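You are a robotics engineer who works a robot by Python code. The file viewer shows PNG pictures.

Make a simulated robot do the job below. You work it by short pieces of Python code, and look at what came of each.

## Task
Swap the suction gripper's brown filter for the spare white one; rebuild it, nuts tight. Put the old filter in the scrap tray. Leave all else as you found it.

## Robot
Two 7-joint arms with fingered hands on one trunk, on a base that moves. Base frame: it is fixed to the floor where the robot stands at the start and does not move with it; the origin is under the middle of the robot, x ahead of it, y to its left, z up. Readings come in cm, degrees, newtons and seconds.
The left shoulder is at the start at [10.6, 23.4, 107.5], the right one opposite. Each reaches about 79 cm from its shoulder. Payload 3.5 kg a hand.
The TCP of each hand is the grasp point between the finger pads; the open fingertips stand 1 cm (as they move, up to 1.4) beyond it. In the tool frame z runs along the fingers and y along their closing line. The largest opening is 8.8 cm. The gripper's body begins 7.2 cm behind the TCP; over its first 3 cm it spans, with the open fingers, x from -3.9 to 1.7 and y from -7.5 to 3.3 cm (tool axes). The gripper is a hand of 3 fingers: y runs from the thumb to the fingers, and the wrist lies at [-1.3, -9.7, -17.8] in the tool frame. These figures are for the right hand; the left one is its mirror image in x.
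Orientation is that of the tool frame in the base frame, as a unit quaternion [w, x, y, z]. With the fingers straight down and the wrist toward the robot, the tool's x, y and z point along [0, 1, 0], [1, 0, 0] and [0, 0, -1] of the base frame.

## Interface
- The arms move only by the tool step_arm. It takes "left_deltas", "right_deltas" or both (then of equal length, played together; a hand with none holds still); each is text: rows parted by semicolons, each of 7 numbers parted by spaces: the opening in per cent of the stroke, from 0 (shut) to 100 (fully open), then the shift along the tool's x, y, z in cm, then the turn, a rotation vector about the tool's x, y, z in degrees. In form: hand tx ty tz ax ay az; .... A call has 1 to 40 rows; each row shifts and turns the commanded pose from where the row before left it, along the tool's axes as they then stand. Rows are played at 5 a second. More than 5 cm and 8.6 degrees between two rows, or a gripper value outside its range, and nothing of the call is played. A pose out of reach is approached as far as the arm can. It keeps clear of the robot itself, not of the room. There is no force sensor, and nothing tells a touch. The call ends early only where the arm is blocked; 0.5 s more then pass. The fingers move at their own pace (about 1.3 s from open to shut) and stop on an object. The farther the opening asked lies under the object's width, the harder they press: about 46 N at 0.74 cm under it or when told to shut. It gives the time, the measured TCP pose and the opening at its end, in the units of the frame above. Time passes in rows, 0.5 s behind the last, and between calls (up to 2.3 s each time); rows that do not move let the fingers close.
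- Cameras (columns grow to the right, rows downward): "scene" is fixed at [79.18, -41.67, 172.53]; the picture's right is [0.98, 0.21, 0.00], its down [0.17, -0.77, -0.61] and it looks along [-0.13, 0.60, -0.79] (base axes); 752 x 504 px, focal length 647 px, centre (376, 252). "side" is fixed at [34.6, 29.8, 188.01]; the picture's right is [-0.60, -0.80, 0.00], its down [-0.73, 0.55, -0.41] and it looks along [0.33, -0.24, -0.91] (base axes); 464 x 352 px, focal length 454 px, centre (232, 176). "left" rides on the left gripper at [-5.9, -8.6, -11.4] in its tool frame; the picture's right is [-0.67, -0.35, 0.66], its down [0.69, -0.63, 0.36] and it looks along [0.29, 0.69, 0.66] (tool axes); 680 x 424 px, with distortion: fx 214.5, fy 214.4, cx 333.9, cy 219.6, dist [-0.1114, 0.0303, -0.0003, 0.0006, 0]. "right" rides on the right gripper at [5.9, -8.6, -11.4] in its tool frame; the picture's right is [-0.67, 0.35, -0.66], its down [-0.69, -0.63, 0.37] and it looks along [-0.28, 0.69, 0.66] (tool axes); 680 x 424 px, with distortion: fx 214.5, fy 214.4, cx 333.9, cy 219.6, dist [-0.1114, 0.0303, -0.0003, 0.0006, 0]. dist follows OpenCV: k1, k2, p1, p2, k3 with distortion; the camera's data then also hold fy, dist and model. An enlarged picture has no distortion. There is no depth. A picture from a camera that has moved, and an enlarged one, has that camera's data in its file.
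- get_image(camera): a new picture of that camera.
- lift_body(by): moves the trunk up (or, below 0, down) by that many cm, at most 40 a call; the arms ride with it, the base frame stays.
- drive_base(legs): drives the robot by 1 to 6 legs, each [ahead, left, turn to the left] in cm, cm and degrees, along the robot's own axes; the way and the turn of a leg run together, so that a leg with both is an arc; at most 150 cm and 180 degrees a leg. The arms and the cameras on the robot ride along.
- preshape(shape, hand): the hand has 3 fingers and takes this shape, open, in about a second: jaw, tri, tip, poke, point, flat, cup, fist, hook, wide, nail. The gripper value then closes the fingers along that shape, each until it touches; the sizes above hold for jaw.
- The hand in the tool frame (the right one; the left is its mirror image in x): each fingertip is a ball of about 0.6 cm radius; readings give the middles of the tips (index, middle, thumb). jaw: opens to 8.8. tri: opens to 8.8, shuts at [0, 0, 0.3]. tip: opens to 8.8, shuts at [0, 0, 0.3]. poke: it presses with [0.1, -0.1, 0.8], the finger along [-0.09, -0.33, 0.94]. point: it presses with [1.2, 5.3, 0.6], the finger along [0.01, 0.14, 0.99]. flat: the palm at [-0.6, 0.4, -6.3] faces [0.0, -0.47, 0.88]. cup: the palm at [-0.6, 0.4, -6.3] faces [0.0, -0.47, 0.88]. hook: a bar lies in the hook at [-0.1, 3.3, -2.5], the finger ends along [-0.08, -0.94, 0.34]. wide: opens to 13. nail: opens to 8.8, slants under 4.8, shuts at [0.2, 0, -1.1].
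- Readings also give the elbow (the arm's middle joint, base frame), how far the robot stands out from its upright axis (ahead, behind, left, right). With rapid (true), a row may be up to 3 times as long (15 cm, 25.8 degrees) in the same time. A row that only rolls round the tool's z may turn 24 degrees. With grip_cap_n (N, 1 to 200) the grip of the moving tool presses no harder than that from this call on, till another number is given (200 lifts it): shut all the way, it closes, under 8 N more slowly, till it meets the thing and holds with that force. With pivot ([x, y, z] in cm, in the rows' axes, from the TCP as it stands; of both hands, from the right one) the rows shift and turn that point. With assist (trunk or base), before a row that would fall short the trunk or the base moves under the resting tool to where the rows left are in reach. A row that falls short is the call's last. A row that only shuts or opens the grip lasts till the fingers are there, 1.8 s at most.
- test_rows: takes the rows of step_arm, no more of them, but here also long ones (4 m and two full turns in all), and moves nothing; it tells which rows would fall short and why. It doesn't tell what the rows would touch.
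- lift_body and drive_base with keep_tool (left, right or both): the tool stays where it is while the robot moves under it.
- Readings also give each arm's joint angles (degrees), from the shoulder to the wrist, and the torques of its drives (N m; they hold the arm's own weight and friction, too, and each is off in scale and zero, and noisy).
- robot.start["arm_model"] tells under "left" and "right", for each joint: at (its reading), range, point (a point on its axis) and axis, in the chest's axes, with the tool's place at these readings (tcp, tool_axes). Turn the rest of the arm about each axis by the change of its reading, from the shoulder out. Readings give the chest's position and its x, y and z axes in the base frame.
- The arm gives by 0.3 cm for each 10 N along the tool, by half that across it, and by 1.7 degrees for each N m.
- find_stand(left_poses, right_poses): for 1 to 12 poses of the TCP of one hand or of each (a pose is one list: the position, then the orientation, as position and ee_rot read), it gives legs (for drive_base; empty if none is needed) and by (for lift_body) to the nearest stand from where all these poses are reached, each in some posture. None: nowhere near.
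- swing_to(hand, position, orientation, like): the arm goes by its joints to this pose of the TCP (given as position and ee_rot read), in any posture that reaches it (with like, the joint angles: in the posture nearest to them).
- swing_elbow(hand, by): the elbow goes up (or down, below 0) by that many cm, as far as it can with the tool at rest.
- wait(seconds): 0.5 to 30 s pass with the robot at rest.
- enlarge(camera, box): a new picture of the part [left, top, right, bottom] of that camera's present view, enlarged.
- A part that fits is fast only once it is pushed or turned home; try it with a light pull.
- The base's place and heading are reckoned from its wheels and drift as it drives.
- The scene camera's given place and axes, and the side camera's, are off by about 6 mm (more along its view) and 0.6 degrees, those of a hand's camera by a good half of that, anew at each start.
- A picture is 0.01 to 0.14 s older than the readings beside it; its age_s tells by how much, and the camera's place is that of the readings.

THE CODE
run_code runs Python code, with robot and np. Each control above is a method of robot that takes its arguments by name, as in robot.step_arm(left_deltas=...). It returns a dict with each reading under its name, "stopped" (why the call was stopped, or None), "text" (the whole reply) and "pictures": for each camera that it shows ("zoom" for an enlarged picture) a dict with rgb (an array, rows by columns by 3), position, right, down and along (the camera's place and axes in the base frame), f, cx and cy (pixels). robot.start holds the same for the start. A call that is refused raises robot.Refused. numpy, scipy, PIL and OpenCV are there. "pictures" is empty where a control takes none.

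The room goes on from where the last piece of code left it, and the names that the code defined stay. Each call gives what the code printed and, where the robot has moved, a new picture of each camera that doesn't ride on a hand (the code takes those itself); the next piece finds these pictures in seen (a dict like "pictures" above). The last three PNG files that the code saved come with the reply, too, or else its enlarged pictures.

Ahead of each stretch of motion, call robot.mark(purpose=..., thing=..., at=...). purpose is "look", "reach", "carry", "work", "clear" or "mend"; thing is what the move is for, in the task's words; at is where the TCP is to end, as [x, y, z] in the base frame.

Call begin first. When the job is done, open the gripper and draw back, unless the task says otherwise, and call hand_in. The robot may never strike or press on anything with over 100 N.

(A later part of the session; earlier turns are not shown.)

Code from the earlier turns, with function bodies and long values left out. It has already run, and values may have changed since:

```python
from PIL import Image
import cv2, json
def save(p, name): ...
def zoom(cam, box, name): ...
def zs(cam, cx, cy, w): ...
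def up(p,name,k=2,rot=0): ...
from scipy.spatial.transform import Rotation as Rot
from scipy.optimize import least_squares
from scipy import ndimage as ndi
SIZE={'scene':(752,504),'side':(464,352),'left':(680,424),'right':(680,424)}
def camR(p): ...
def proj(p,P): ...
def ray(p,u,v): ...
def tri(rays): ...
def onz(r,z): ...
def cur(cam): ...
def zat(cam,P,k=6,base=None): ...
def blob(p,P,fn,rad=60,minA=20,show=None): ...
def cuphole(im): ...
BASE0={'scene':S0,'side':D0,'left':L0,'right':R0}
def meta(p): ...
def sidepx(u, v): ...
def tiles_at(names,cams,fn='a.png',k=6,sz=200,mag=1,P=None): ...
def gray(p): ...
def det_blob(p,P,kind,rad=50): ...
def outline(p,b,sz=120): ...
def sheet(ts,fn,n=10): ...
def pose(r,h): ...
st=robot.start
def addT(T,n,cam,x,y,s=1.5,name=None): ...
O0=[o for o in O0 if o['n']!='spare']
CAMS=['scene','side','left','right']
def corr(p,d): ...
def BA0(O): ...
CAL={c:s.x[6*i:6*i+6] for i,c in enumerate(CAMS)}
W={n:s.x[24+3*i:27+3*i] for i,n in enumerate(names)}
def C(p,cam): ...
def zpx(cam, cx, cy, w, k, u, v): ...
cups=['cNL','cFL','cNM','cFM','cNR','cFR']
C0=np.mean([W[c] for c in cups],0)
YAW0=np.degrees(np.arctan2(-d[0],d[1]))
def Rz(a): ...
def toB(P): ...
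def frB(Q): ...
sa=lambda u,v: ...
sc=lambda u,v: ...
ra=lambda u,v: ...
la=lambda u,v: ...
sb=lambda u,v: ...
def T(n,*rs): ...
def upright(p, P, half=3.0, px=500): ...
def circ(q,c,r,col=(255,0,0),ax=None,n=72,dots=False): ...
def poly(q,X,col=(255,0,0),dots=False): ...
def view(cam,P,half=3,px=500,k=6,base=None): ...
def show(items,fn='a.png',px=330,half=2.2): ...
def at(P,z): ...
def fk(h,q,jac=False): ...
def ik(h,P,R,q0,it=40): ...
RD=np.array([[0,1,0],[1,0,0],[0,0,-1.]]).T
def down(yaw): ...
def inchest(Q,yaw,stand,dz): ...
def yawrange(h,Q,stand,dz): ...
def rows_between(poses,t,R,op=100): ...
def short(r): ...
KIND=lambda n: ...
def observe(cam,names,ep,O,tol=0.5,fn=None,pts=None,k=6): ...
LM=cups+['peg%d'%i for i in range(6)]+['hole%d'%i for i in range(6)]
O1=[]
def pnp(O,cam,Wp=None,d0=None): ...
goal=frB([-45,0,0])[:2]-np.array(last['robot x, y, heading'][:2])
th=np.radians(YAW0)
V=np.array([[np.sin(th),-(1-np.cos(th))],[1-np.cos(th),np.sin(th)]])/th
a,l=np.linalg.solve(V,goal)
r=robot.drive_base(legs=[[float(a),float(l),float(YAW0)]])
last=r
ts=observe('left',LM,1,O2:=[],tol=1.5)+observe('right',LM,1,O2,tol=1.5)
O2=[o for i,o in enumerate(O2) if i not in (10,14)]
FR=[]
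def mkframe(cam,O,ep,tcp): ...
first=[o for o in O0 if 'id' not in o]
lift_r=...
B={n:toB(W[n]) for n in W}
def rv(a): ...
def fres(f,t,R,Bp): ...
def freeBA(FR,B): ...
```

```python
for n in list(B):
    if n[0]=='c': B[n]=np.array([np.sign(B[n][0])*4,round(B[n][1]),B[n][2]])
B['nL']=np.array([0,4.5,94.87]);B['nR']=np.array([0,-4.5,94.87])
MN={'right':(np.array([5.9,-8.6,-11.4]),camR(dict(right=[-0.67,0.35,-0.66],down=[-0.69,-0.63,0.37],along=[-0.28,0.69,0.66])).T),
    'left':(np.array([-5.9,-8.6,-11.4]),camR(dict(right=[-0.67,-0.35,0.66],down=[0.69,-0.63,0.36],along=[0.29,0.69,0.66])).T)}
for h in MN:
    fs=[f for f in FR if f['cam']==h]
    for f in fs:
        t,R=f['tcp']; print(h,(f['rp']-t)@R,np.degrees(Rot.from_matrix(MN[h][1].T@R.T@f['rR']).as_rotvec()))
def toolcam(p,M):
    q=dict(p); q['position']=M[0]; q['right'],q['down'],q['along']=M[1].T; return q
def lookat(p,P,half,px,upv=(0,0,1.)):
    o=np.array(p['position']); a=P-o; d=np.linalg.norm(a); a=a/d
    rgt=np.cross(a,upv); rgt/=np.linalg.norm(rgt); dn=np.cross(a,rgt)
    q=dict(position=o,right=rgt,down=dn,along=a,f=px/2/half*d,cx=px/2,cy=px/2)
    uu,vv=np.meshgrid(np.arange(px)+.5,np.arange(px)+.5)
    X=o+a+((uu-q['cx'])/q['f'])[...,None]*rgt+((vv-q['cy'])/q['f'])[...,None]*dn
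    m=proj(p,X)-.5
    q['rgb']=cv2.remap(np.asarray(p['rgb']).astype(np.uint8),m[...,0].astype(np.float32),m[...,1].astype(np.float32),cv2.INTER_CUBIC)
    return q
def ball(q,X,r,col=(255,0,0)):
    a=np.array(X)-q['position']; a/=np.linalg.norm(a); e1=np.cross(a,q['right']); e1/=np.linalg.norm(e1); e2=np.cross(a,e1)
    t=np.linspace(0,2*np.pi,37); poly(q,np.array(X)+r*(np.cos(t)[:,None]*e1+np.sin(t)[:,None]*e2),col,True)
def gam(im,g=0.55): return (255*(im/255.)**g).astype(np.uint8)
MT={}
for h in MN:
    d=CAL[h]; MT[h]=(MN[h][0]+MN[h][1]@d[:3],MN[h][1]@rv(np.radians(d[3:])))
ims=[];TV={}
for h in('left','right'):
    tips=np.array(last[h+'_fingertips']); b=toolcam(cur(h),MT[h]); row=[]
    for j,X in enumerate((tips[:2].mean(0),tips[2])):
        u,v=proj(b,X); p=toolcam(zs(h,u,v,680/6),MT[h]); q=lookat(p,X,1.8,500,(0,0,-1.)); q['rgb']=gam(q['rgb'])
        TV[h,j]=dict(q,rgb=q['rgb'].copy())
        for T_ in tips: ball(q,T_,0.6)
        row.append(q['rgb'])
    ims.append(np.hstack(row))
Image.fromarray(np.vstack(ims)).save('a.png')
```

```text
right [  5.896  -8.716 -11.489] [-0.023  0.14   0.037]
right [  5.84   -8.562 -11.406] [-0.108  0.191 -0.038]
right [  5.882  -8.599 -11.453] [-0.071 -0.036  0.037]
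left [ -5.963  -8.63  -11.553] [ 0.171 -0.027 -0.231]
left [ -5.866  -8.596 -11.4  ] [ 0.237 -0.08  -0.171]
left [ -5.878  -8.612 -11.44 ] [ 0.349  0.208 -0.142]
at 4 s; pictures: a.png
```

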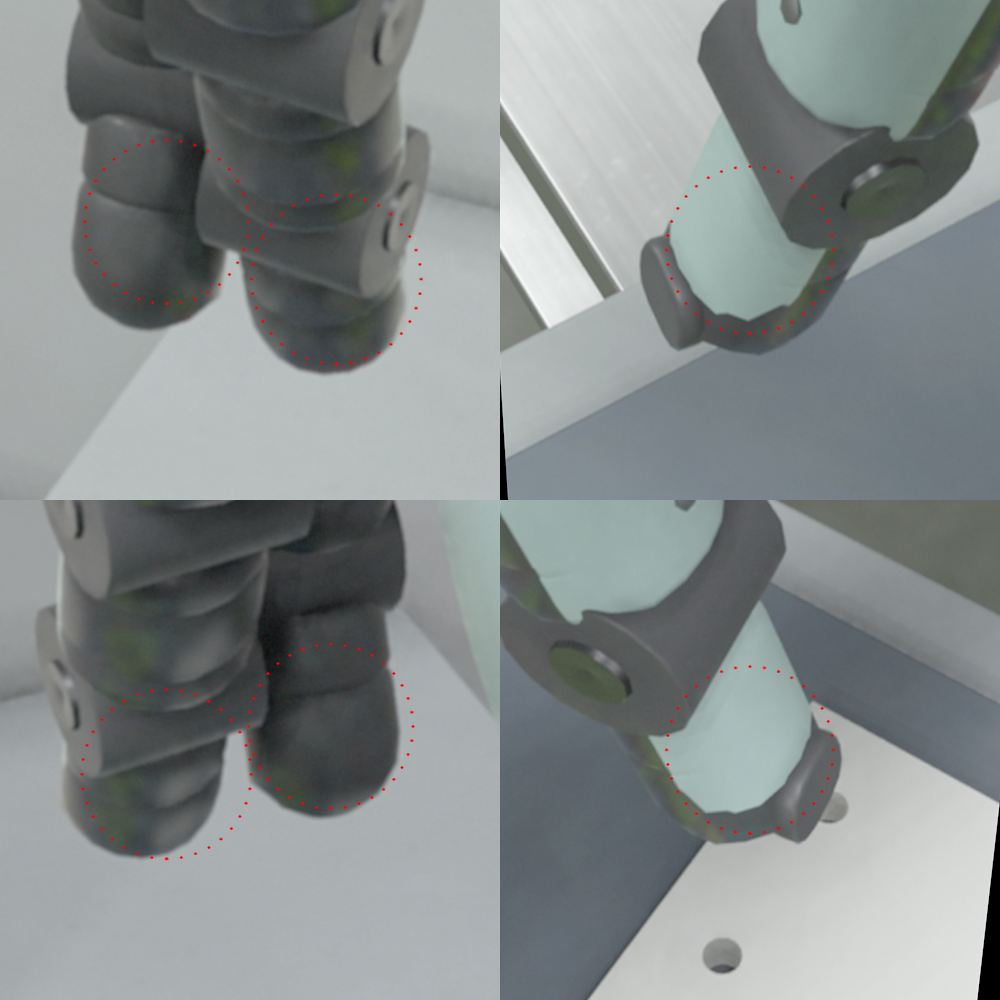

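```python
TIPOBS=[]
def tipobs(h,q,X,u,v,s,M):
    o,d=ray(q,u,v); dc=d@M[1]; TIPOBS.append((h,np.array(X,float),dc/np.linalg.norm(dc),s))
for h,(i_,m_,t_) in {'left':((324,294),(149,251),(250,268)),'right':((142,278),(323,239),(235,258))}.items():
    tips=last[h+'_fingertips']
    tipobs(h,TV[h,0],tips[0],*i_,0.06,MT[h]);tipobs(h,TV[h,0],tips[1],*m_,0.06,MT[h]);tipobs(h,TV[h,1],tips[2],*t_,0.1,MT[h])
XB=dict(t=np.array([C0[0],C0[1],0.]),R=Rz(YAW0))
def rvec(R): return Rot.from_matrix(R).as_rotvec()
def handeye(verbose=True):
    global XB
    fs=[f for f in FR if f['cam'] in MN]
    NM={}
    for h in MN:
        g=[f for f in fs if f['cam']==h]
        NM[h]=(np.mean([(f['rp']-f['tcp'][0])@f['tcp'][1] for f in g],0),Rot.from_matrix([f['tcp'][1].T@f['rR'] for f in g]).mean().as_matrix())
    def un(x):
        X=dict(t=np.array([C0[0],C0[1],0.])+x[:3],R=Rz(YAW0)@rv(np.radians(x[3:6])))
        M={h:(NM[h][0]+x[9+6*i:12+6*i],NM[h][1]@rv(np.radians(x[12+6*i:15+6*i]))) for i,h in enumerate(('left','right'))}
        return X,M
    def res(x,split=False):
        X,M=un(x); r=[]
        for f in fs:
            h=f['cam']; R=X['R']@f['R']@M[h][1].T; t=X['R']@f['t']+X['t']-R@M[h][0]
            if f['ep']==0: R0=Rz(x[8]); t=R0@(t-C0)+C0+[x[6],x[7],0]; R=R0@R
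            w=f.get('w',1)
            r.append(np.concatenate([(t-f['tcp'][0])/0.05,np.degrees(rvec(R@f['tcp'][1].T))/0.1,
              (t+R@NM[h][0]-f['rp'])/0.07,np.degrees(rvec(R@NM[h][1]@f['rR'].T))/0.12])*w)
        if split: return r
        for h,P,dc,s in TIPOBS:
            a=(P-M[h][0])@M[h][1]; r.append(np.cross(a,dc)/s)
        r.append(x[9:]/0.35); r.append(x[3:5]/0.15)
        return np.concatenate(r)
    s=least_squares(res,np.zeros(21),loss='soft_l1',f_scale=1.5); XB,M=un(s.x); MT.update(M)
    if verbose:
        sd=np.sqrt(np.diag(np.linalg.inv(s.jac.T@s.jac)))
        print('bench',s.x[:6],'+-',sd[:6]); print('ep0',s.x[6:9]); print('left',s.x[9:15],'+-',sd[9:15]); print('right',s.x[15:],'+-',sd[15:])
        for f,r in list(zip(fs,res(s.x,True)))[-verbose:]: print(f['cam'],(r[:3]*.05).round(2),(r[3:6]*.1).round(2),(r[6:9]*.07).round(2),(r[9:]*.12).round(2))
handeye(8)
def b2r(P): return XB['R']@np.asarray(P,float)+XB['t']
def r2b(P): return (np.asarray(P,float)-XB['t'])@XB['R']
def bpose(r,h):
    t,R=pose(r,h); return r2b(t),XB['R'].T@R
def ypr(R):
    a=R@RD.T; y=np.degrees(np.arctan2(a[1,0],a[0,0])); return np.round([y,*np.degrees(rvec(Rz(y).T@a))[:2]],2)
for h in MN: print(h,bpose(last,h)[0],ypr(bpose(last,h)[1]))
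```

```text
bench [ 0.358 -0.239 -0.258 -0.052 -0.069 -0.391] +- [0.176 0.189 0.068 0.09  0.076 0.139]
ep0 [0.099 0.14  0.265]
left [ 0.152  0.196  0.234 -0.18  -0.101  0.164] +- [0.064 0.077 0.071 0.119 0.111 0.097]
right [-0.567 -0.032  0.559  0.228  0.102  0.491] +- [0.067 0.08  0.072 0.123 0.109 0.096]
left [0.03 0.02 0.02] [0.05 0.02 0.06] [ 0.05  0.06 -0.07] [ 0.02  0.02 -0.04]
right [-0.04 -0.02  0.02] [0.   0.03 0.01] [ 0.06 -0.05 -0.02] [-0.01  0.09  0.01]
left [0.02 0.03 0.01] [ 0.06 -0.08  0.06] [-0.01 -0.03  0.05] [-0.02 -0.02  0.02]
left [-0.03 -0.04 -0.03] [-0.13  0.02 -0.12] [-0.03 -0.03  0.02] [0.01 0.   0.03]
right [-0.01 -0.02  0.03] [-0.   -0.11  0.01] [-0.1   0.01  0.06] [ 0.11 -0.09  0.04]
right [ 0.03  0.04 -0.05] [-0.    0.06 -0.03] [ 0.02  0.03 -0.05] [-0.07 -0.06 -0.06]
right [ -2.673 -17.468 122.775] [-0.23 -0.01  0.16]
left [ -0.972  25.346 122.482] [-0.13  0.15  0.13]
at 4 s; pictures: none, as the robot has not moved
```

```python
from scipy.spatial.transform import Slerp
CMD={};OPEN={'left':100.,'right':100.}
for h in MN:
    f=[f for f in FR if f['cam']==h][-1]; R=f['R']@MT[h][1].T; CMD[h]=(f['t']-R@MT[h][0],R)
def plan(h,wps,Rn=None,op=None,v=3.5,acc=1.0,rad=3.0,w=7.5,opspan=(0,1),rspan=(0,1),vend=None):
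    # wps in bench frame; returns [(opening,P,R)] per row, rounded corners, eased speed
    t0,R0=CMD[h]; Rn=R0 if Rn is None else Rn; op=OPEN[h] if op is None else op
    P=[t0]+[np.array(p,float) for p in wps]; pts=[P[0]]
    for i in range(1,len(P)-1):
        a,b,c=P[i-1],P[i],P[i+1]; la_,lc=np.linalg.norm(a-b),np.linalg.norm(c-b)
        if min(la_,lc)<1e-6: continue
        r_=rad[i-1] if hasattr(rad,'__len__') else rad
        p0=b+(a-b)/la_*min(r_,la_*(1 if i==1 else .5)); p2=b+(c-b)/lc*min(r_,lc*(1 if i==len(P)-2 else .5))
        for s in np.linspace(0,1,12): pts.append((1-s)**2*p0+2*s*(1-s)*b+s*s*p2)
    pts.append(P[-1]); pts=np.array(pts); S=np.concatenate([[0],np.cumsum(np.linalg.norm(np.diff(pts,axis=0),axis=1)+1e-9)]); L=S[-1]
    ang=np.degrees(np.linalg.norm(rvec(R0.T@Rn)))
    Le=max(L,ang/(rspan[1]-rspan[0])*v/w*1.5,1e-3)
    ss=np.linspace(0,Le,400); sp=np.minimum(v,np.sqrt(2*acc*np.minimum(ss,Le-ss))+0.15*min(v,acc))
    tt=np.concatenate([[0],np.cumsum(np.diff(ss)/((sp[1:]+sp[:-1])/2))]); n=max(1,int(np.ceil(tt[-1])))
    fr=np.interp(np.arange(1,n+1)/n*tt[-1],tt,ss)/Le
    sl=Slerp([0,1],Rot.from_matrix([R0,Rn])); out=[]
    for f in fr:
        p=np.array([np.interp(f*L,S,pts[:,k]) for k in range(3)])
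        g=np.clip((f-rspan[0])/(rspan[1]-rspan[0]),0,1); g=g*g*(3-2*g); o=np.clip((f-opspan[0])/(opspan[1]-opspan[0]),0,1)
        out.append((OPEN[h]+(op-OPEN[h])*o,p,sl(g).as_matrix()))
    return out
def torows(h,seq):
    t,R=CMD[h]; out=[]
    for o,P,Rn in seq:
        d=R.T@(P-t); a=np.degrees(rvec(R.T@Rn)); out.append('%.2f '%o+' '.join('%.4f'%x for x in np.concatenate([d,a]))); t,R=P,Rn
    return '; '.join(out)
def hold(h,op,n=1): return [(op,CMD[h][0].copy(),CMD[h][1].copy())]*n
def report(h,r=None):
    r=r or last; t,R=bpose(r,h)
    print('%s t=%.1f pos'%(h,r['time_s']),t.round(2),'err',(t-CMD[h][0]).round(2),'ypr',ypr(R),'w',r[h+'_width'],'tips',r[h+'_fingertips'],'STOP '+str(r['stopped']) if r['stopped'] else '')
def play(quiet=False,**kw):
    global last
    seqs={h:kw.pop(h) for h in('left','right') if h in kw}; n=max(len(s) for s in seqs.values())
    for h in seqs: seqs[h]=seqs[h]+[seqs[h][-1]]*(n-len(seqs[h]))
    for i in range(0,n,40):
        a={h+'_deltas':torows(h,s[i:i+40]) for h,s in seqs.items()}
        r=robot.step_arm(**a,**kw); last=r
        for h,s in seqs.items(): o,P,R=s[i:i+40][-1]; CMD[h]=(P.copy(),R.copy()); OPEN[h]=o
        if r['stopped'] or 'short' in r['text']: print(r['text']); raise RuntimeError('stopped')
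    if not quiet:
        for h in seqs: report(h)
    return r
def test(**kw):
    r=robot.test_rows(**{h+'_deltas':torows(h,s[::max(1,len(s)//20)]+[s[-1]]) for h,s in kw.items()}); return short(r)
def mark(purpose,thing,P): robot.mark(purpose=purpose,thing=thing,at=[round(float(x),2) for x in b2r(P)])
G=B['cFR']+[0,0.2,-0.4]
mark('reach','suction cup (far right)',G)
seq=plan('right',[G+[0,0,10],G+[0,0,4]],down(0),op=66,rad=6); print(len(seq),test(right=seq))
r=play(right=seq); print(r['text'])
```

```text
9 ok
right t=7.2 pos [  4.11  -8.96 104.23] err [ 0.11 -0.16  0.18] ypr [-0.23 -0.01  0.16] w 5.74 tips [[0.46, 3.5, 0.38], [-0.88, 3.47, 0.26], [0.01, -3.58, 0.22]] 
time_s: 7.2
left_position: [56.86, 27.5, 122.05]
left_ee_rot: [-0.001, 0.568, 0.823, 0.0]
left_width: 8.78
left_shape: jaw
left_fingertips: [[-0.52, 4.8, 0.18], [0.91, 5.01, 0.26], [0.04, -5.02, 0.09]]
left_joint angles: [98.0, 89.4, -51.5, 119.1, 126.0, -108.5, 90.1]
left_joint torques: [7.86, 1.65, 4.72, -2.59, -0.21, 0.05, 0.06]
left_elbow: [25.25, 40.16, 129.45]
right_position: [74.14, -2.69, 103.99]
right_ee_rot: [0.0, 0.567, 0.824, -0.001]
right_width: 5.74
right_shape: jaw
right_fingertips: [[0.46, 3.5, 0.38], [-0.88, 3.47, 0.26], [0.01, -3.58, 0.22]]
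right_joint angles: [99.7, 54.7, -80.7, 117.1, -145.9, 94.6, -119.8]
right_joint torques: [11.98, 4.94, 4.65, -2.32, -0.37, -0.19, 0.01]
right_elbow: [68.61, -35.57, 125.42]
right joints allow a turn about the tool's z of: [320.0, -50.0]
trunk travel left (down, up): [-25.0, 20.4]
robot x, y, heading: [25.01, -12.1, 21.1]
stands out: [55.2, 26.4, 55.7, 43.6]
chest position: [25.83, -12.13, 117.35]
chest axes: [[0.9281, 0.3545, -0.1143], [-0.3569, 0.9341, -0.0007], [0.1066, 0.0414, 0.9934]]
at 7 s; pictures: scene, side
```

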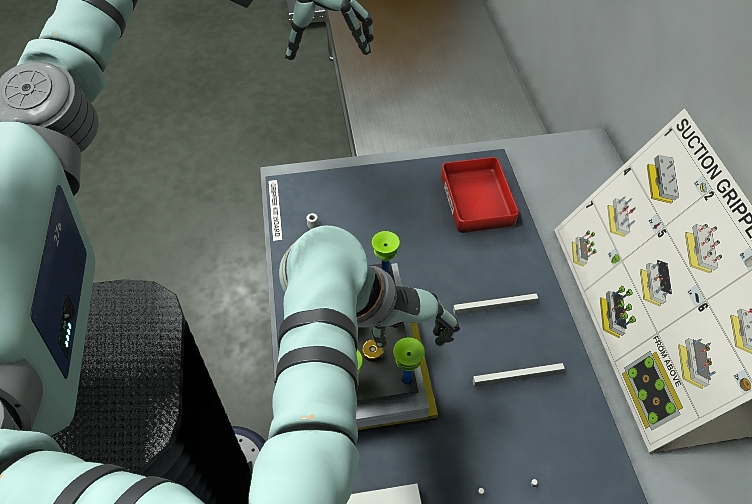

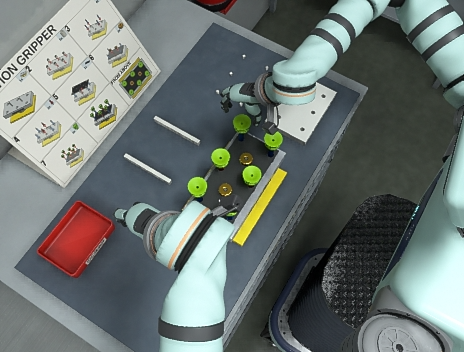

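```python
VALID={n:B[n] for n in LM}
KINDS={n:KIND(n) for n in LM}
CAMP={c:([f for f in FR if f['cam']==c][0]['t'],[f for f in FR if f['cam']==c][0]['R']) for c in('scene','side')}
def bcam(p,cam): return toolcam(p,CAMP[cam])
def fromread(h):
    t,R=bpose(last,h); return t+R@MT[h][0],R@MT[h][1]
TP={}
def locate(h,fn=None,add=True,names=None,tol=0.6,quiet=False):
    CAMP[h]=fromread(h); b=cur(h); cb=bcam(b,h); O=[];ts=[]
    for n in (names or VALID):
        X=VALID[n]; dist=np.linalg.norm(X-cb['position'])
        if np.dot(X-cb['position'],cb['along'])<0.5*dist: continue
        u,v=proj(cb,X)
        if not(10<u<670 and 10<v<414): continue
        p=zs(h,u,v,680/min(6,max(2.5,dist/4))); q=bcam(p,h); s=q['f']/np.dot(X-q['position'],q['along'])
        bl=det_blob(q,X,KINDS[n],rad=tol*s)
        if bl is None: continue
        m=bl[4]; ys,xs=np.nonzero(m); cv_=np.cov(xs,ys); fill=len(xs)/(4*np.pi*np.sqrt(np.linalg.det(cv_)))
        if fill<(0.985 if KINDS[n]!='peg' else 0.965): continue
        O.append(dict(n=n,p=meta(p),u=bl[1],v=bl[2],s=(1.5 if KINDS[n]=='peg' else 1)*max(1,s/50)))
        t_=outline(p,bl); cv2.putText(t_,n,(2,12),0,0.4,(255,255,0)); ts.append(t_)
    if fn: sheet(ts,fn)
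    t0,R0=CAMP[h]; tt,Rt=bpose(last,h)
    if not O: TP[h]=(tt,Rt); print('no marks'); return TP[h]
    f=mkframe(h,O,1,pose(last,h)); f['obs']=[(o[0],)+tuple(o[1:]) for o in f['obs']]
    for it in range(3):
        def res(x): return np.concatenate([fres(f,t0+x[:3],R0@rv(np.radians(x[3:])),VALID)/0.3,x[:3]/0.25,x[3:]/0.3])
        s=least_squares(res,np.zeros(6),loss='soft_l1'); e=np.linalg.norm(s.fun[:-6].reshape(-1,2),axis=1)*0.3
        if e.max()<0.9 or len(e)<3: break
        f['obs'].pop(int(e.argmax()))
    f['t'],f['R']=t0+s.x[:3],R0@rv(np.radians(s.x[3:])); CAMP[h]=(f['t'],f['R'])
    sd=np.sqrt(np.diag(np.linalg.inv(s.jac.T@s.jac)))
    R=f['R']@MT[h][1].T; TP[h]=(f['t']-R@MT[h][0],R)
    if add and sd[:3].max()<0.06: FR.append(f)
    if not quiet: print(h,'marks',[o[0] for o in f['obs']],'rms %.2f sd %.3f'%(np.sqrt(np.mean(e**2)),sd[:3].max()),'\n  tcp',TP[h][0].round(3),ypr(R),'vs read',(TP[h][0]-tt).round(2),'vs cmd',(TP[h][0]-CMD[h][0]).round(2))
    return TP[h]
def bview(cam,P,half=3,px=500,k=None,upv=(0,0,1.)):
    P=np.array(P,float); cb=bcam(BASE0[cam],cam); u,v=proj(cb,P); Wd=SIZE[cam][0]
    if k is None:
        a=P-cb['position']; d=np.linalg.norm(a); c=np.dot(a,cb['along'])/d
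        k=float(np.clip(SIZE[cam][1]/(2.9*half/d*cb['f']/c**1.5),1.05,6))
    return lookat(bcam(zs(cam,u,v,Wd/k),cam),P,half,px,upv)
def drawtips(q,h):
    t,R=TP[h]
    for T_ in last[h+'_fingertips']: ball(q,t+R@np.array(T_),0.58,(255,255,0))
locate('right','a.png')
up(cur('right'),'b.png',1.5)
q=bview('right',TP['right'][0]-[0,0,1],5.5,800); drawtips(q,'right'); circ(q,B['cFR']+[0,0,.65],2.0,dots=True); save(q,'c.png')
```

```text
right marks ['cFL', 'cFM', 'cNR', 'peg1', 'peg2', 'peg3', 'peg5', 'hole3'] rms 0.17 sd 0.010 
  tcp [  4.042  -8.771 104.302] [-0.28 -0.05  0.15] vs read [-0.06  0.19  0.07] vs cmd [0.04 0.03 0.25]
at 7 s; pictures: a.png, b.png, c.png
```

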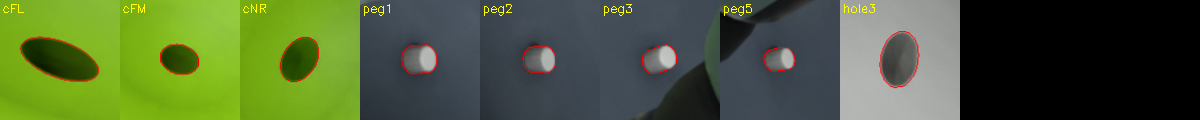

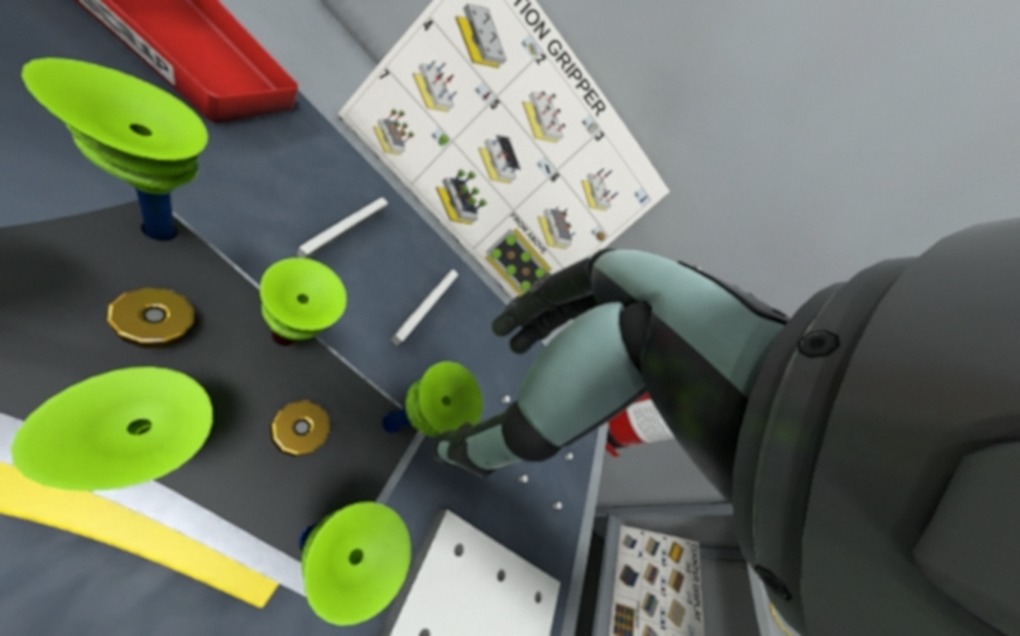

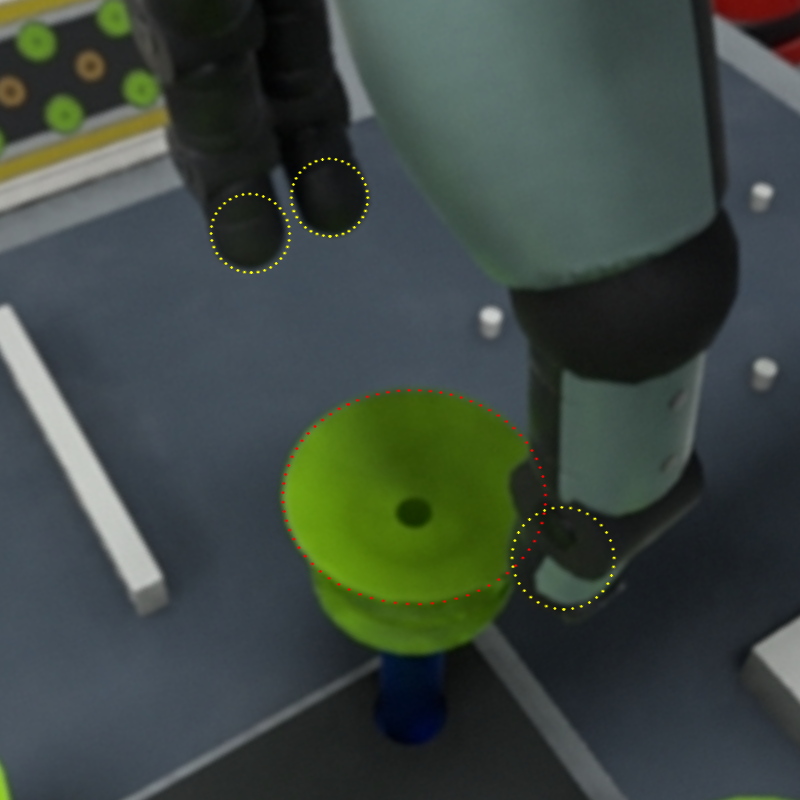

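```python
def cuphole(im):
    gr=(im[...,1]>im[...,2]*1.4+8)&(im[...,1]>im[...,0]*1.05)
    G=im[...,1]; bg=ndi.grey_closing(ndi.gaussian_filter(G,1),size=(61,61))
    return (G<0.70*bg)&ndi.binary_fill_holes(gr)
def rebase(h,rot=False): CMD[h]=(TP[h][0].copy(),TP[h][1].copy() if rot else CMD[h][1])
rebase('right')
G=B['cFR']+[0.03,0.2,-0.6]
seq=plan('right',[G],v=2.0,acc=0.8)
r=play(right=seq)
locate('right','a.png')
q=bview('right',TP['right'][0],4.5,700); drawtips(q,'right'); circ(q,B['cFR']+[0,0,.65],2.0,dots=True); save(q,'b.png')
q=bview('scene',TP['right'][0]+[0,0,1],5.5,700); drawtips(q,'right'); save(q,'c.png')
```

```text
right t=8.4 pos [ 3.9  -8.86 99.72] err [-0.13 -0.06 -0.14] ypr [-0.23 -0.01  0.16] w 5.74 tips [[0.46, 3.5, 0.38], [-0.88, 3.47, 0.26], [0.01, -3.58, 0.22]] 
right marks ['cNM', 'cFM', 'cNR', 'peg1', 'peg2', 'peg5'] rms 0.15 sd 0.010 
  tcp [ 3.94  -8.888 99.776] [-0.27 -0.05  0.16] vs read [ 0.04 -0.03  0.06] vs cmd [-0.09 -0.09 -0.07]
at 8 s; pictures: scene, side, a.png, b.png, c.png
```

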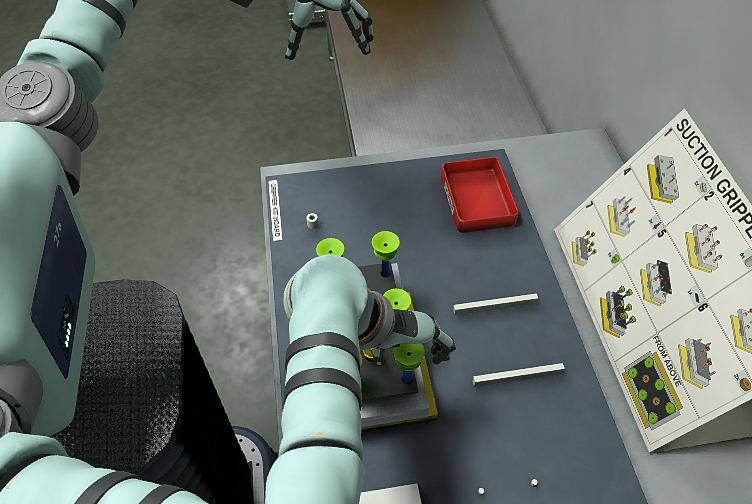

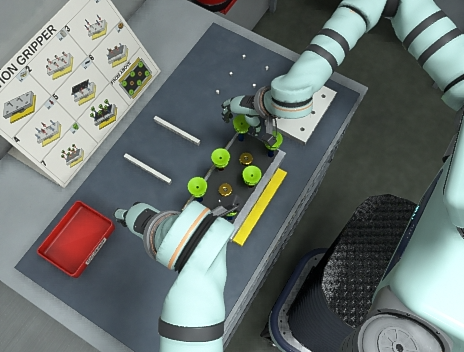

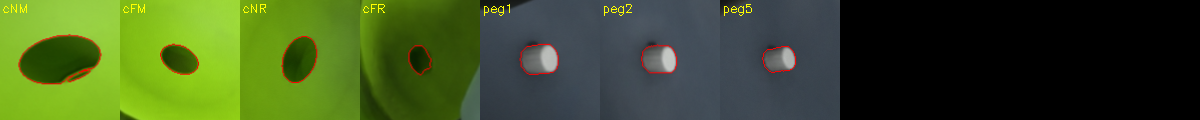

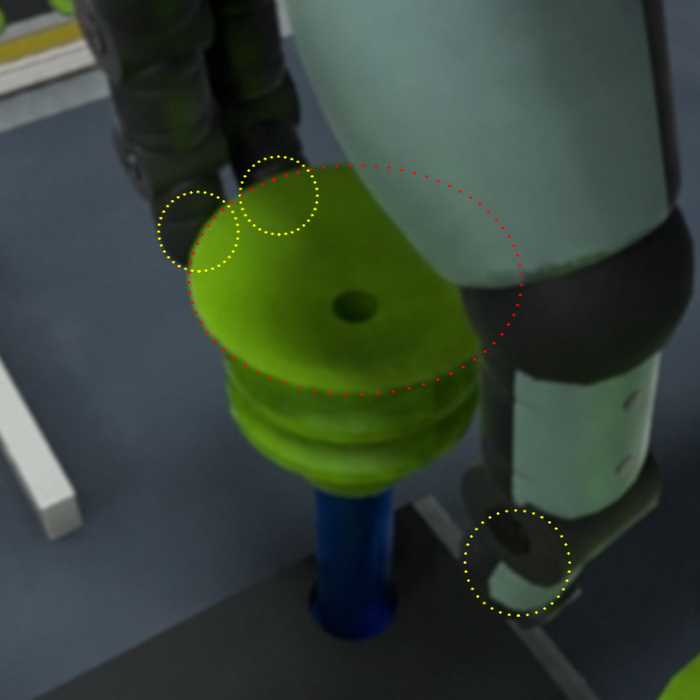

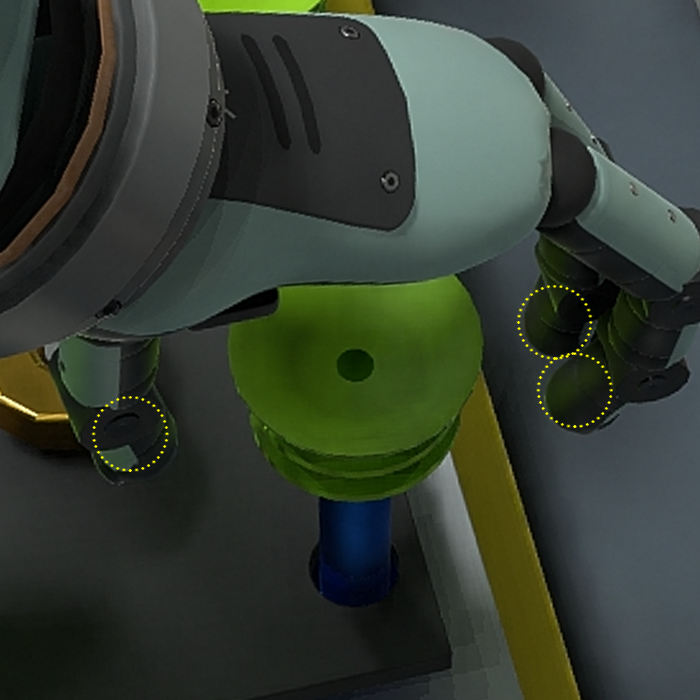

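```python
r=play(right=hold('right',0),grip_cap_n=25); print(r['right_joint torques'])
locate('right')
t,R=TP['right']
for T_ in last['right_fingertips']:
    d=t+R@np.array(T_)-B['cFR']; print(d.round(2),np.hypot(d[0],d[1]).round(2))
q=bview('right',TP['right'][0],4.5,700); drawtips(q,'right'); circ(q,B['cFR']+[0,0,.65],2.0,dots=True); save(q,'b.png')
q=bview('scene',TP['right'][0]+[0,0,1],5.5,700); drawtips(q,'right'); save(q,'c.png')
q=bview('side',TP['right'][0]+[0,0,1],6.5,700); drawtips(q,'right'); save(q,'a.png')
```

```text
right t=10.1 pos [ 3.92 -8.85 99.7 ] err [-0.11 -0.05 -0.16] ypr [-0.23 -0.01  0.16] w 2.71 tips [[0.48, 1.99, 0.26], [-0.98, 1.85, 0.31], [0.06, -2.01, 0.25]] 
[11.79, 4.79, 4.81, -1.46, -0.5, -0.13, 0.06]
right marks ['cNM', 'cFM', 'cNR', 'peg1', 'peg2', 'peg5', 'hole3'] rms 0.26 sd 0.009 
  tcp [ 3.955 -8.877 99.761] [-0.23 -0.06  0.19] vs read [ 0.03 -0.03  0.07] vs cmd [-0.08 -0.08 -0.09]
[ 1.95  0.59 -0.96] 2.03
[ 1.8  -0.87 -1.  ] 2.0
[-2.06  0.19 -0.93] 2.06
at 10 s; pictures: scene, side, b.png, c.png, a.png
```

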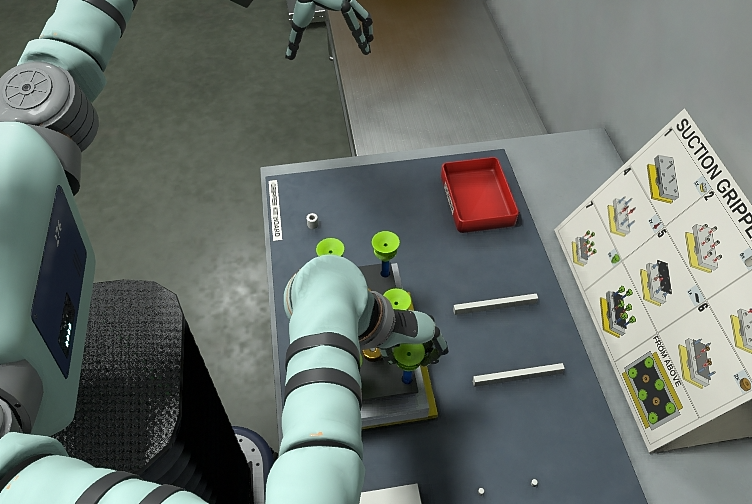

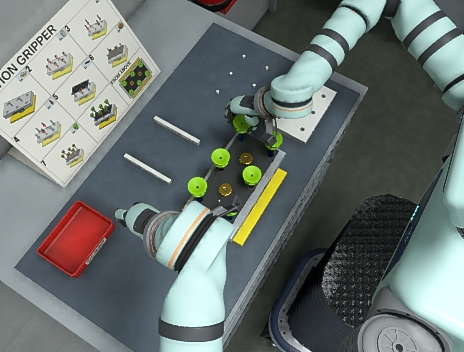

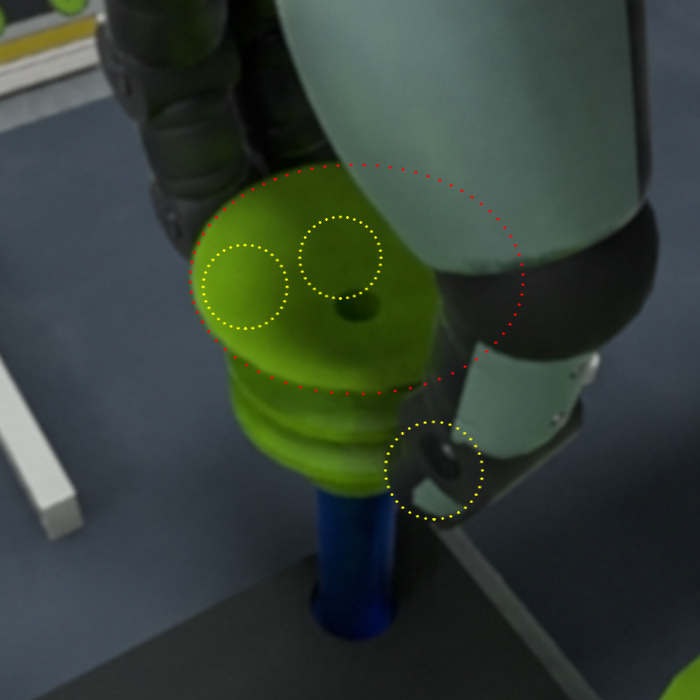

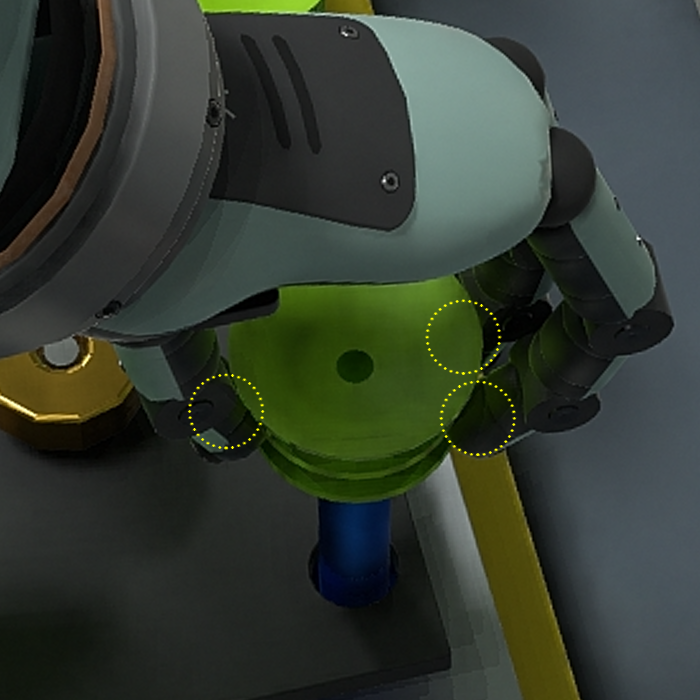

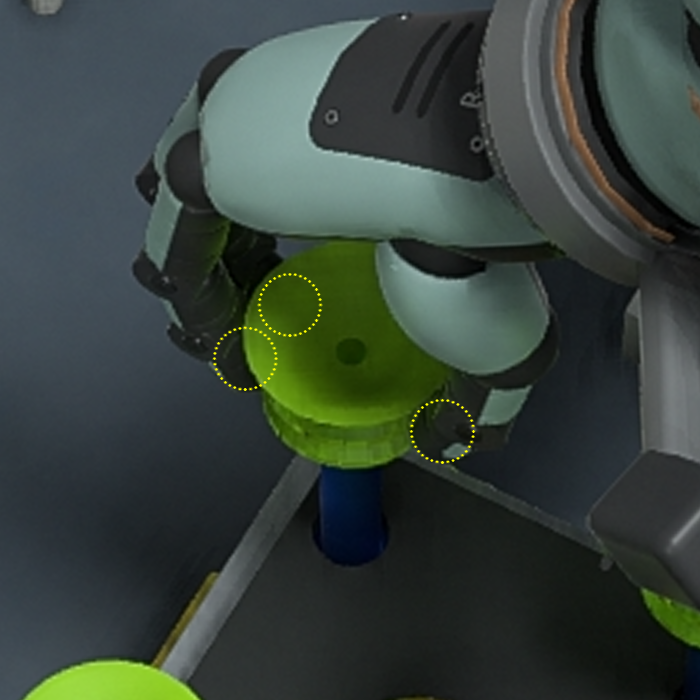

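```python
del VALID['cFR']
CUPIN=( (B['cFR']-TP['right'][0])@TP['right'][1] ); print('cup in tool',CUPIN)
P=CMD['right'][0]+[0,0,4.0]
mark('carry','suction cup (far right)',B['peg5']+[0,0.1,1.7])
r=play(right=plan('right',[P],v=0.7,acc=0.3)); print(r['right_joint torques'])
locate('right')
t,R=TP['right']; c=t+R@CUPIN
def drawcup(q,c,ax=None):
    for r_,dz in [(2.0,.65),(0.3,0),(1.67,-1.35),(0.88,-2.8)]: circ(q,c+[0,0,dz],r_,dots=True,n=36)
for cam,fn in(('right','a.png'),('scene','b.png'),('side','c.png')):
    q=bview(cam,c-[0,0,2.5],4.5,700); drawcup(q,c); save(q,fn)
```

```text
cup in tool [-0.123  0.044 -0.689]
right t=12.2 pos [  3.85  -8.94 103.62] err [-0.18 -0.14 -0.24] ypr [-0.23 -0.01  0.16] w 2.22 tips [[0.55, 1.87, 0.31], [-0.87, 1.84, 0.33], [0.06, -2.01, 0.25]] 
[11.56, 4.64, 4.67, -2.03, -0.42, -0.2, 0.03]
right marks ['cFL', 'cFM', 'cNR', 'peg1', 'peg2', 'peg5', 'hole3'] rms 0.18 sd 0.011 
  tcp [  3.861  -8.865 103.69 ] [-0.26 -0.05  0.16] vs read [0.01 0.07 0.07] vs cmd [-0.17 -0.06 -0.16]
at 12 s; pictures: scene, side, a.png, b.png, c.png
```

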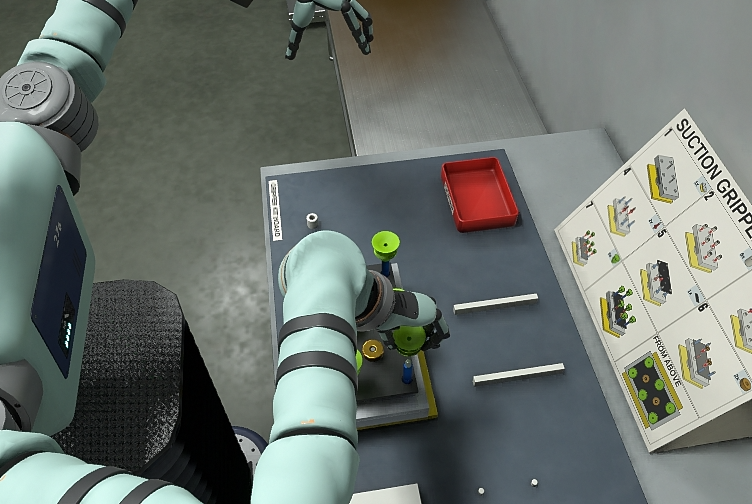

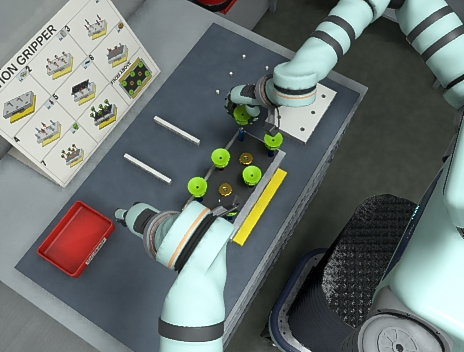

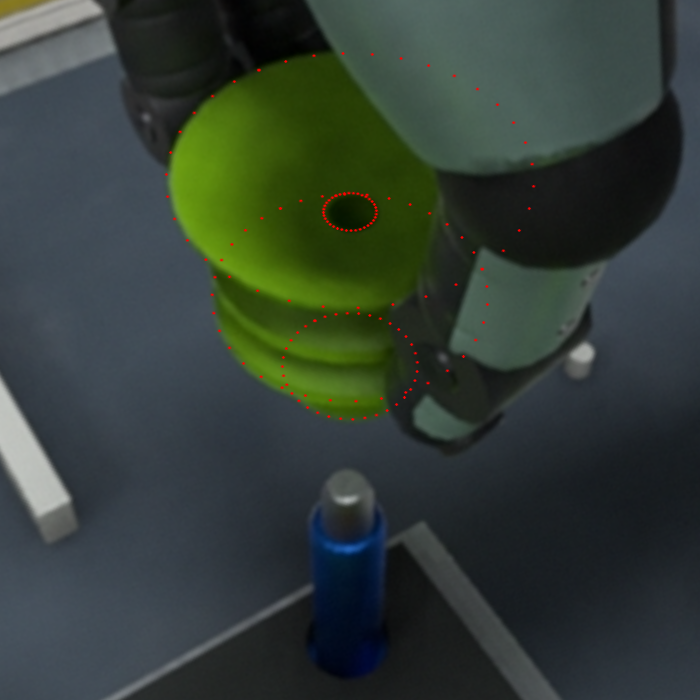

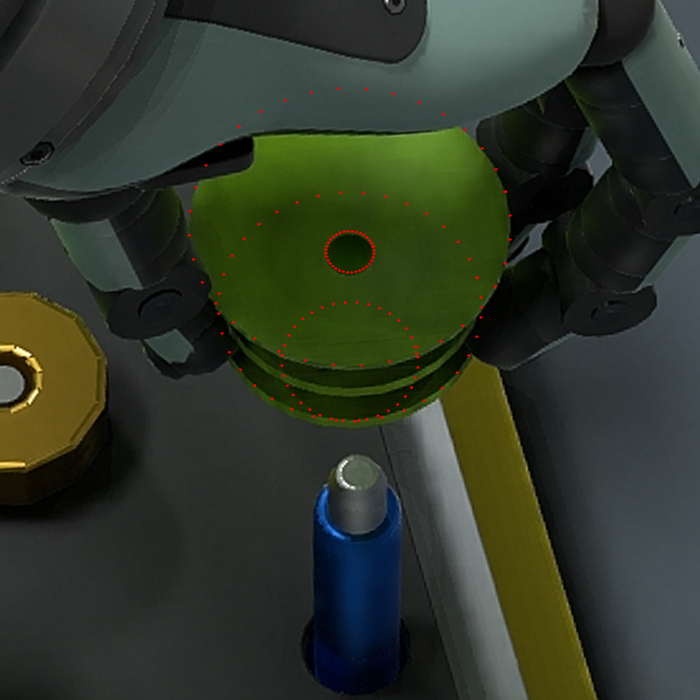

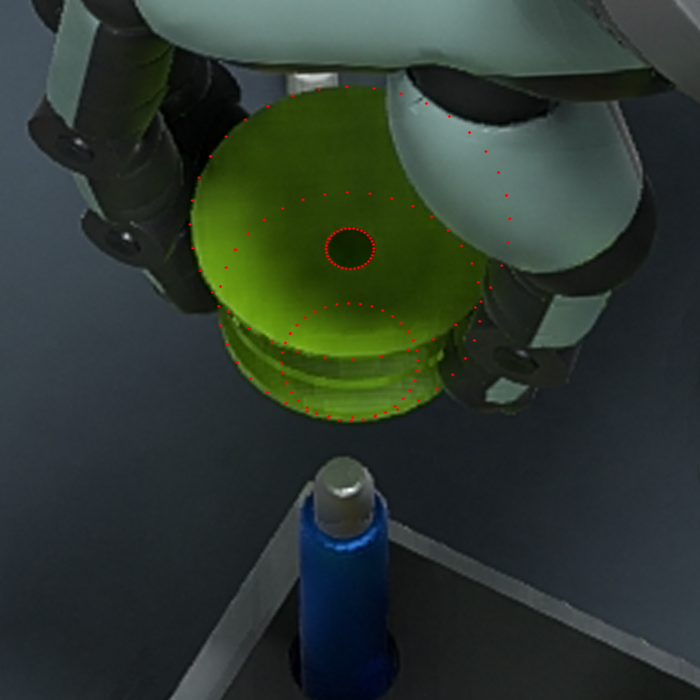

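```python
LOG=[]
ZT=83.55
def over(h,inhand,P,R=None):
    R=TP[h][1] if R is None else R
    return np.array(P,float)-R@inhand
rebase('right',True)
Gp=over('right',CUPIN,at(B['peg5'],ZT+2.8)); print(Gp)
seq=plan('right',[at([Gp[0]-6,Gp[1]+11],104.5),Gp+[0,0,8],Gp+[0,0,1.4]],rad=6,v=4); print(len(seq),test(right=seq))
r=play(right=seq)
del VALID['peg5']
locate('right'); locate('left')
t,R=TP['right']; c=t+R@CUPIN; print('cup off peg',c-B['peg5'])
for cam,fn in(('right','a.png'),('side','c.png')):
    q=bview(cam,c-[0,0,2.0],4,700); drawcup(q,c); circ(q,at(B['peg5'],ZT),0.38,(0,255,255),dots=True,n=24); save(q,fn)
```

```text
[ 19.447 -36.337  85.661]
14 ok
right t=16.0 pos [ 19.78 -36.34  87.28] err [ 0.34 -0.01  0.22] ypr [-0.23 -0.17 -0.22] w 2.16 tips [[0.61, 1.8, 0.3], [-0.87, 1.84, 0.33], [0.11, -1.98, 0.16]] 
right marks ['peg1', 'peg2', 'peg4'] rms 0.18 sd 0.073 
  tcp [ 19.803 -36.266  87.295] [-0.22  0.01 -0.44] vs read [0.02 0.08 0.01] vs cmd [0.36 0.07 0.23]
left marks ['cNL', 'cFL', 'cNM', 'cFM', 'peg0', 'peg3'] rms 0.09 sd 0.023 
  tcp [ -1.12   25.316 122.49 ] [-0.27  0.05  0.1 ] vs read [-0.07  0.05  0.07] vs cmd [-0.11 -0.    0.04]
cup off peg [0.349 0.07  4.065]
at 16 s; pictures: scene, side, a.png, c.png
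```

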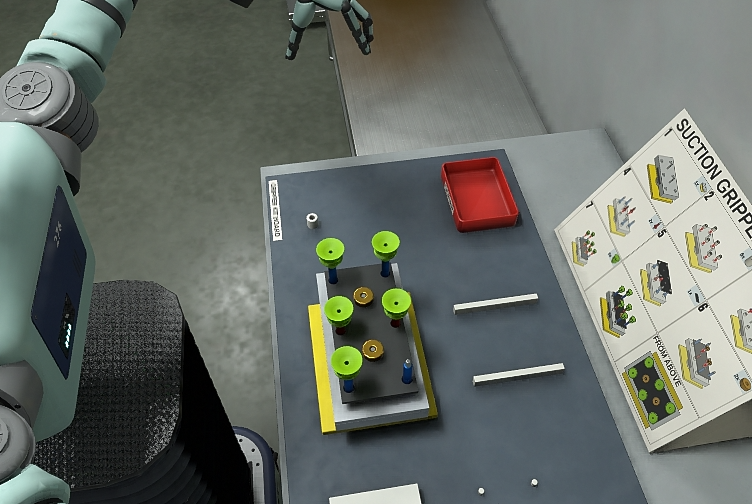

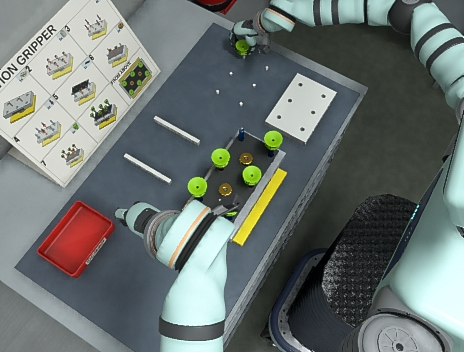

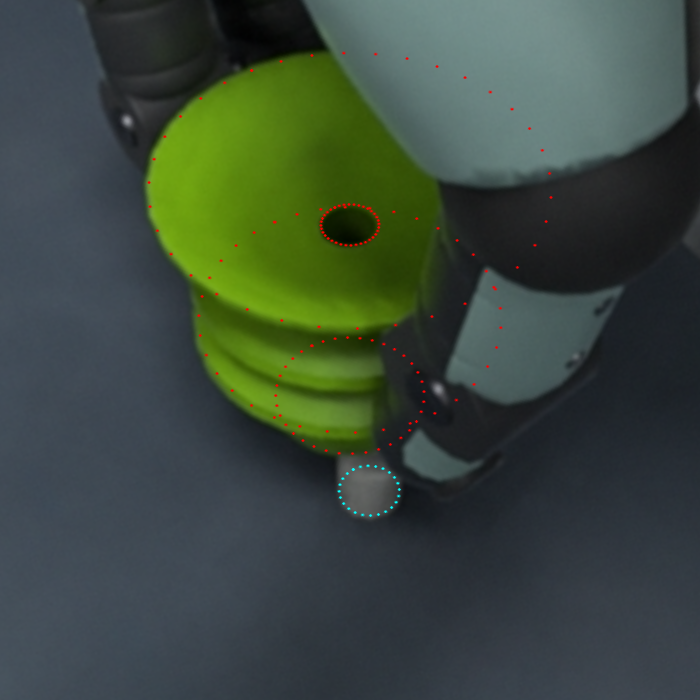

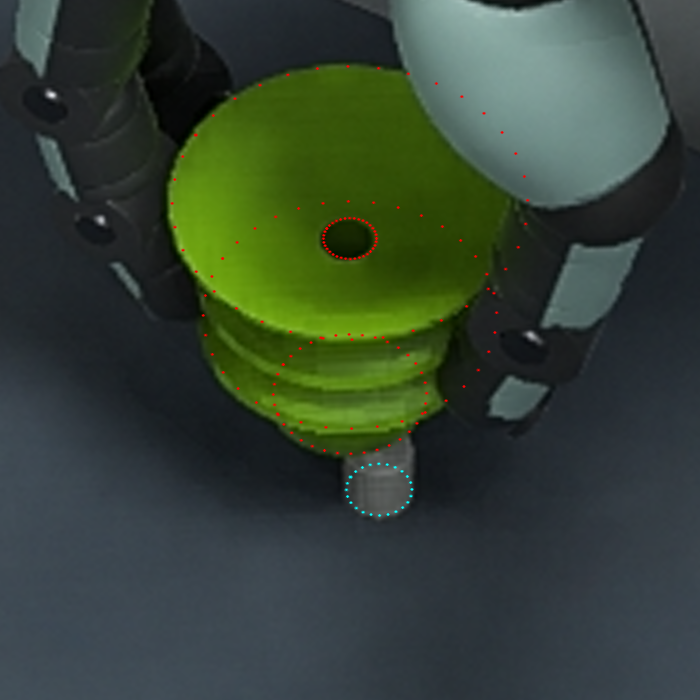

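```python
locate('right',add=False)
print(last['text'])
p=cur('right'); print(r2b(p['position']), CAMP['right'][0], FR[-1]['cam'])
```

```text
right marks ['peg1', 'peg2', 'peg4'] rms 0.16 sd 0.073 
  tcp [ 19.802 -36.267  87.298] [-0.23  0.01 -0.44] vs read [0.02 0.08 0.02] vs cmd [0.35 0.07 0.24]
time_s: 16.0
left_position: [56.94, 27.38, 122.14]
left_ee_rot: [-0.001, 0.567, 0.824, 0.0]
left_width: 8.78
left_shape: jaw
left_fingertips: [[-0.52, 4.8, 0.18], [0.91, 5.01, 0.26], [0.04, -5.02, 0.09]]
left_joint angles: [98.0, 89.4, -51.5, 119.1, 126.0, -108.5, 90.1]
left_joint torques: [7.88, 1.33, 4.7, -2.58, -0.21, 0.08, 0.07]
left_elbow: [25.25, 40.16, 129.45]
right_position: [98.67, -22.57, 87.08]
right_ee_rot: [0.003, 0.567, 0.824, 0.001]
right_width: 2.16
right_shape: jaw
right_fingertips: [[0.61, 1.8, 0.3], [-0.87, 1.84, 0.33], [0.11, -1.98, 0.16]]
right_joint angles: [70.2, 60.8, -76.9, 67.3, -120.9, 43.8, -158.3]
right_joint torques: [13.38, 8.57, 4.28, -1.42, -0.19, -0.35, 0.04]
right_elbow: [67.25, -42.97, 113.97]
right joints allow a turn about the tool's z of: [90.0, 0.0]
trunk travel left (down, up): [-25.0, 20.4]
robot x, y, heading: [25.01, -12.1, 21.1]
stands out: [70.0, 26.4, 55.6, 50.4]
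chest position: [25.81, -12.25, 117.47]
chest axes: [[0.928, 0.3545, -0.1146], [-0.3569, 0.9341, 0.0001], [0.1071, 0.0409, 0.9934]]
[ 11.133 -30.373  98.617] [ 11.081 -30.929  98.122] left
at 16 s; pictures: 457_zoom.png, 458_zoom.png, 459_zoom.png
```

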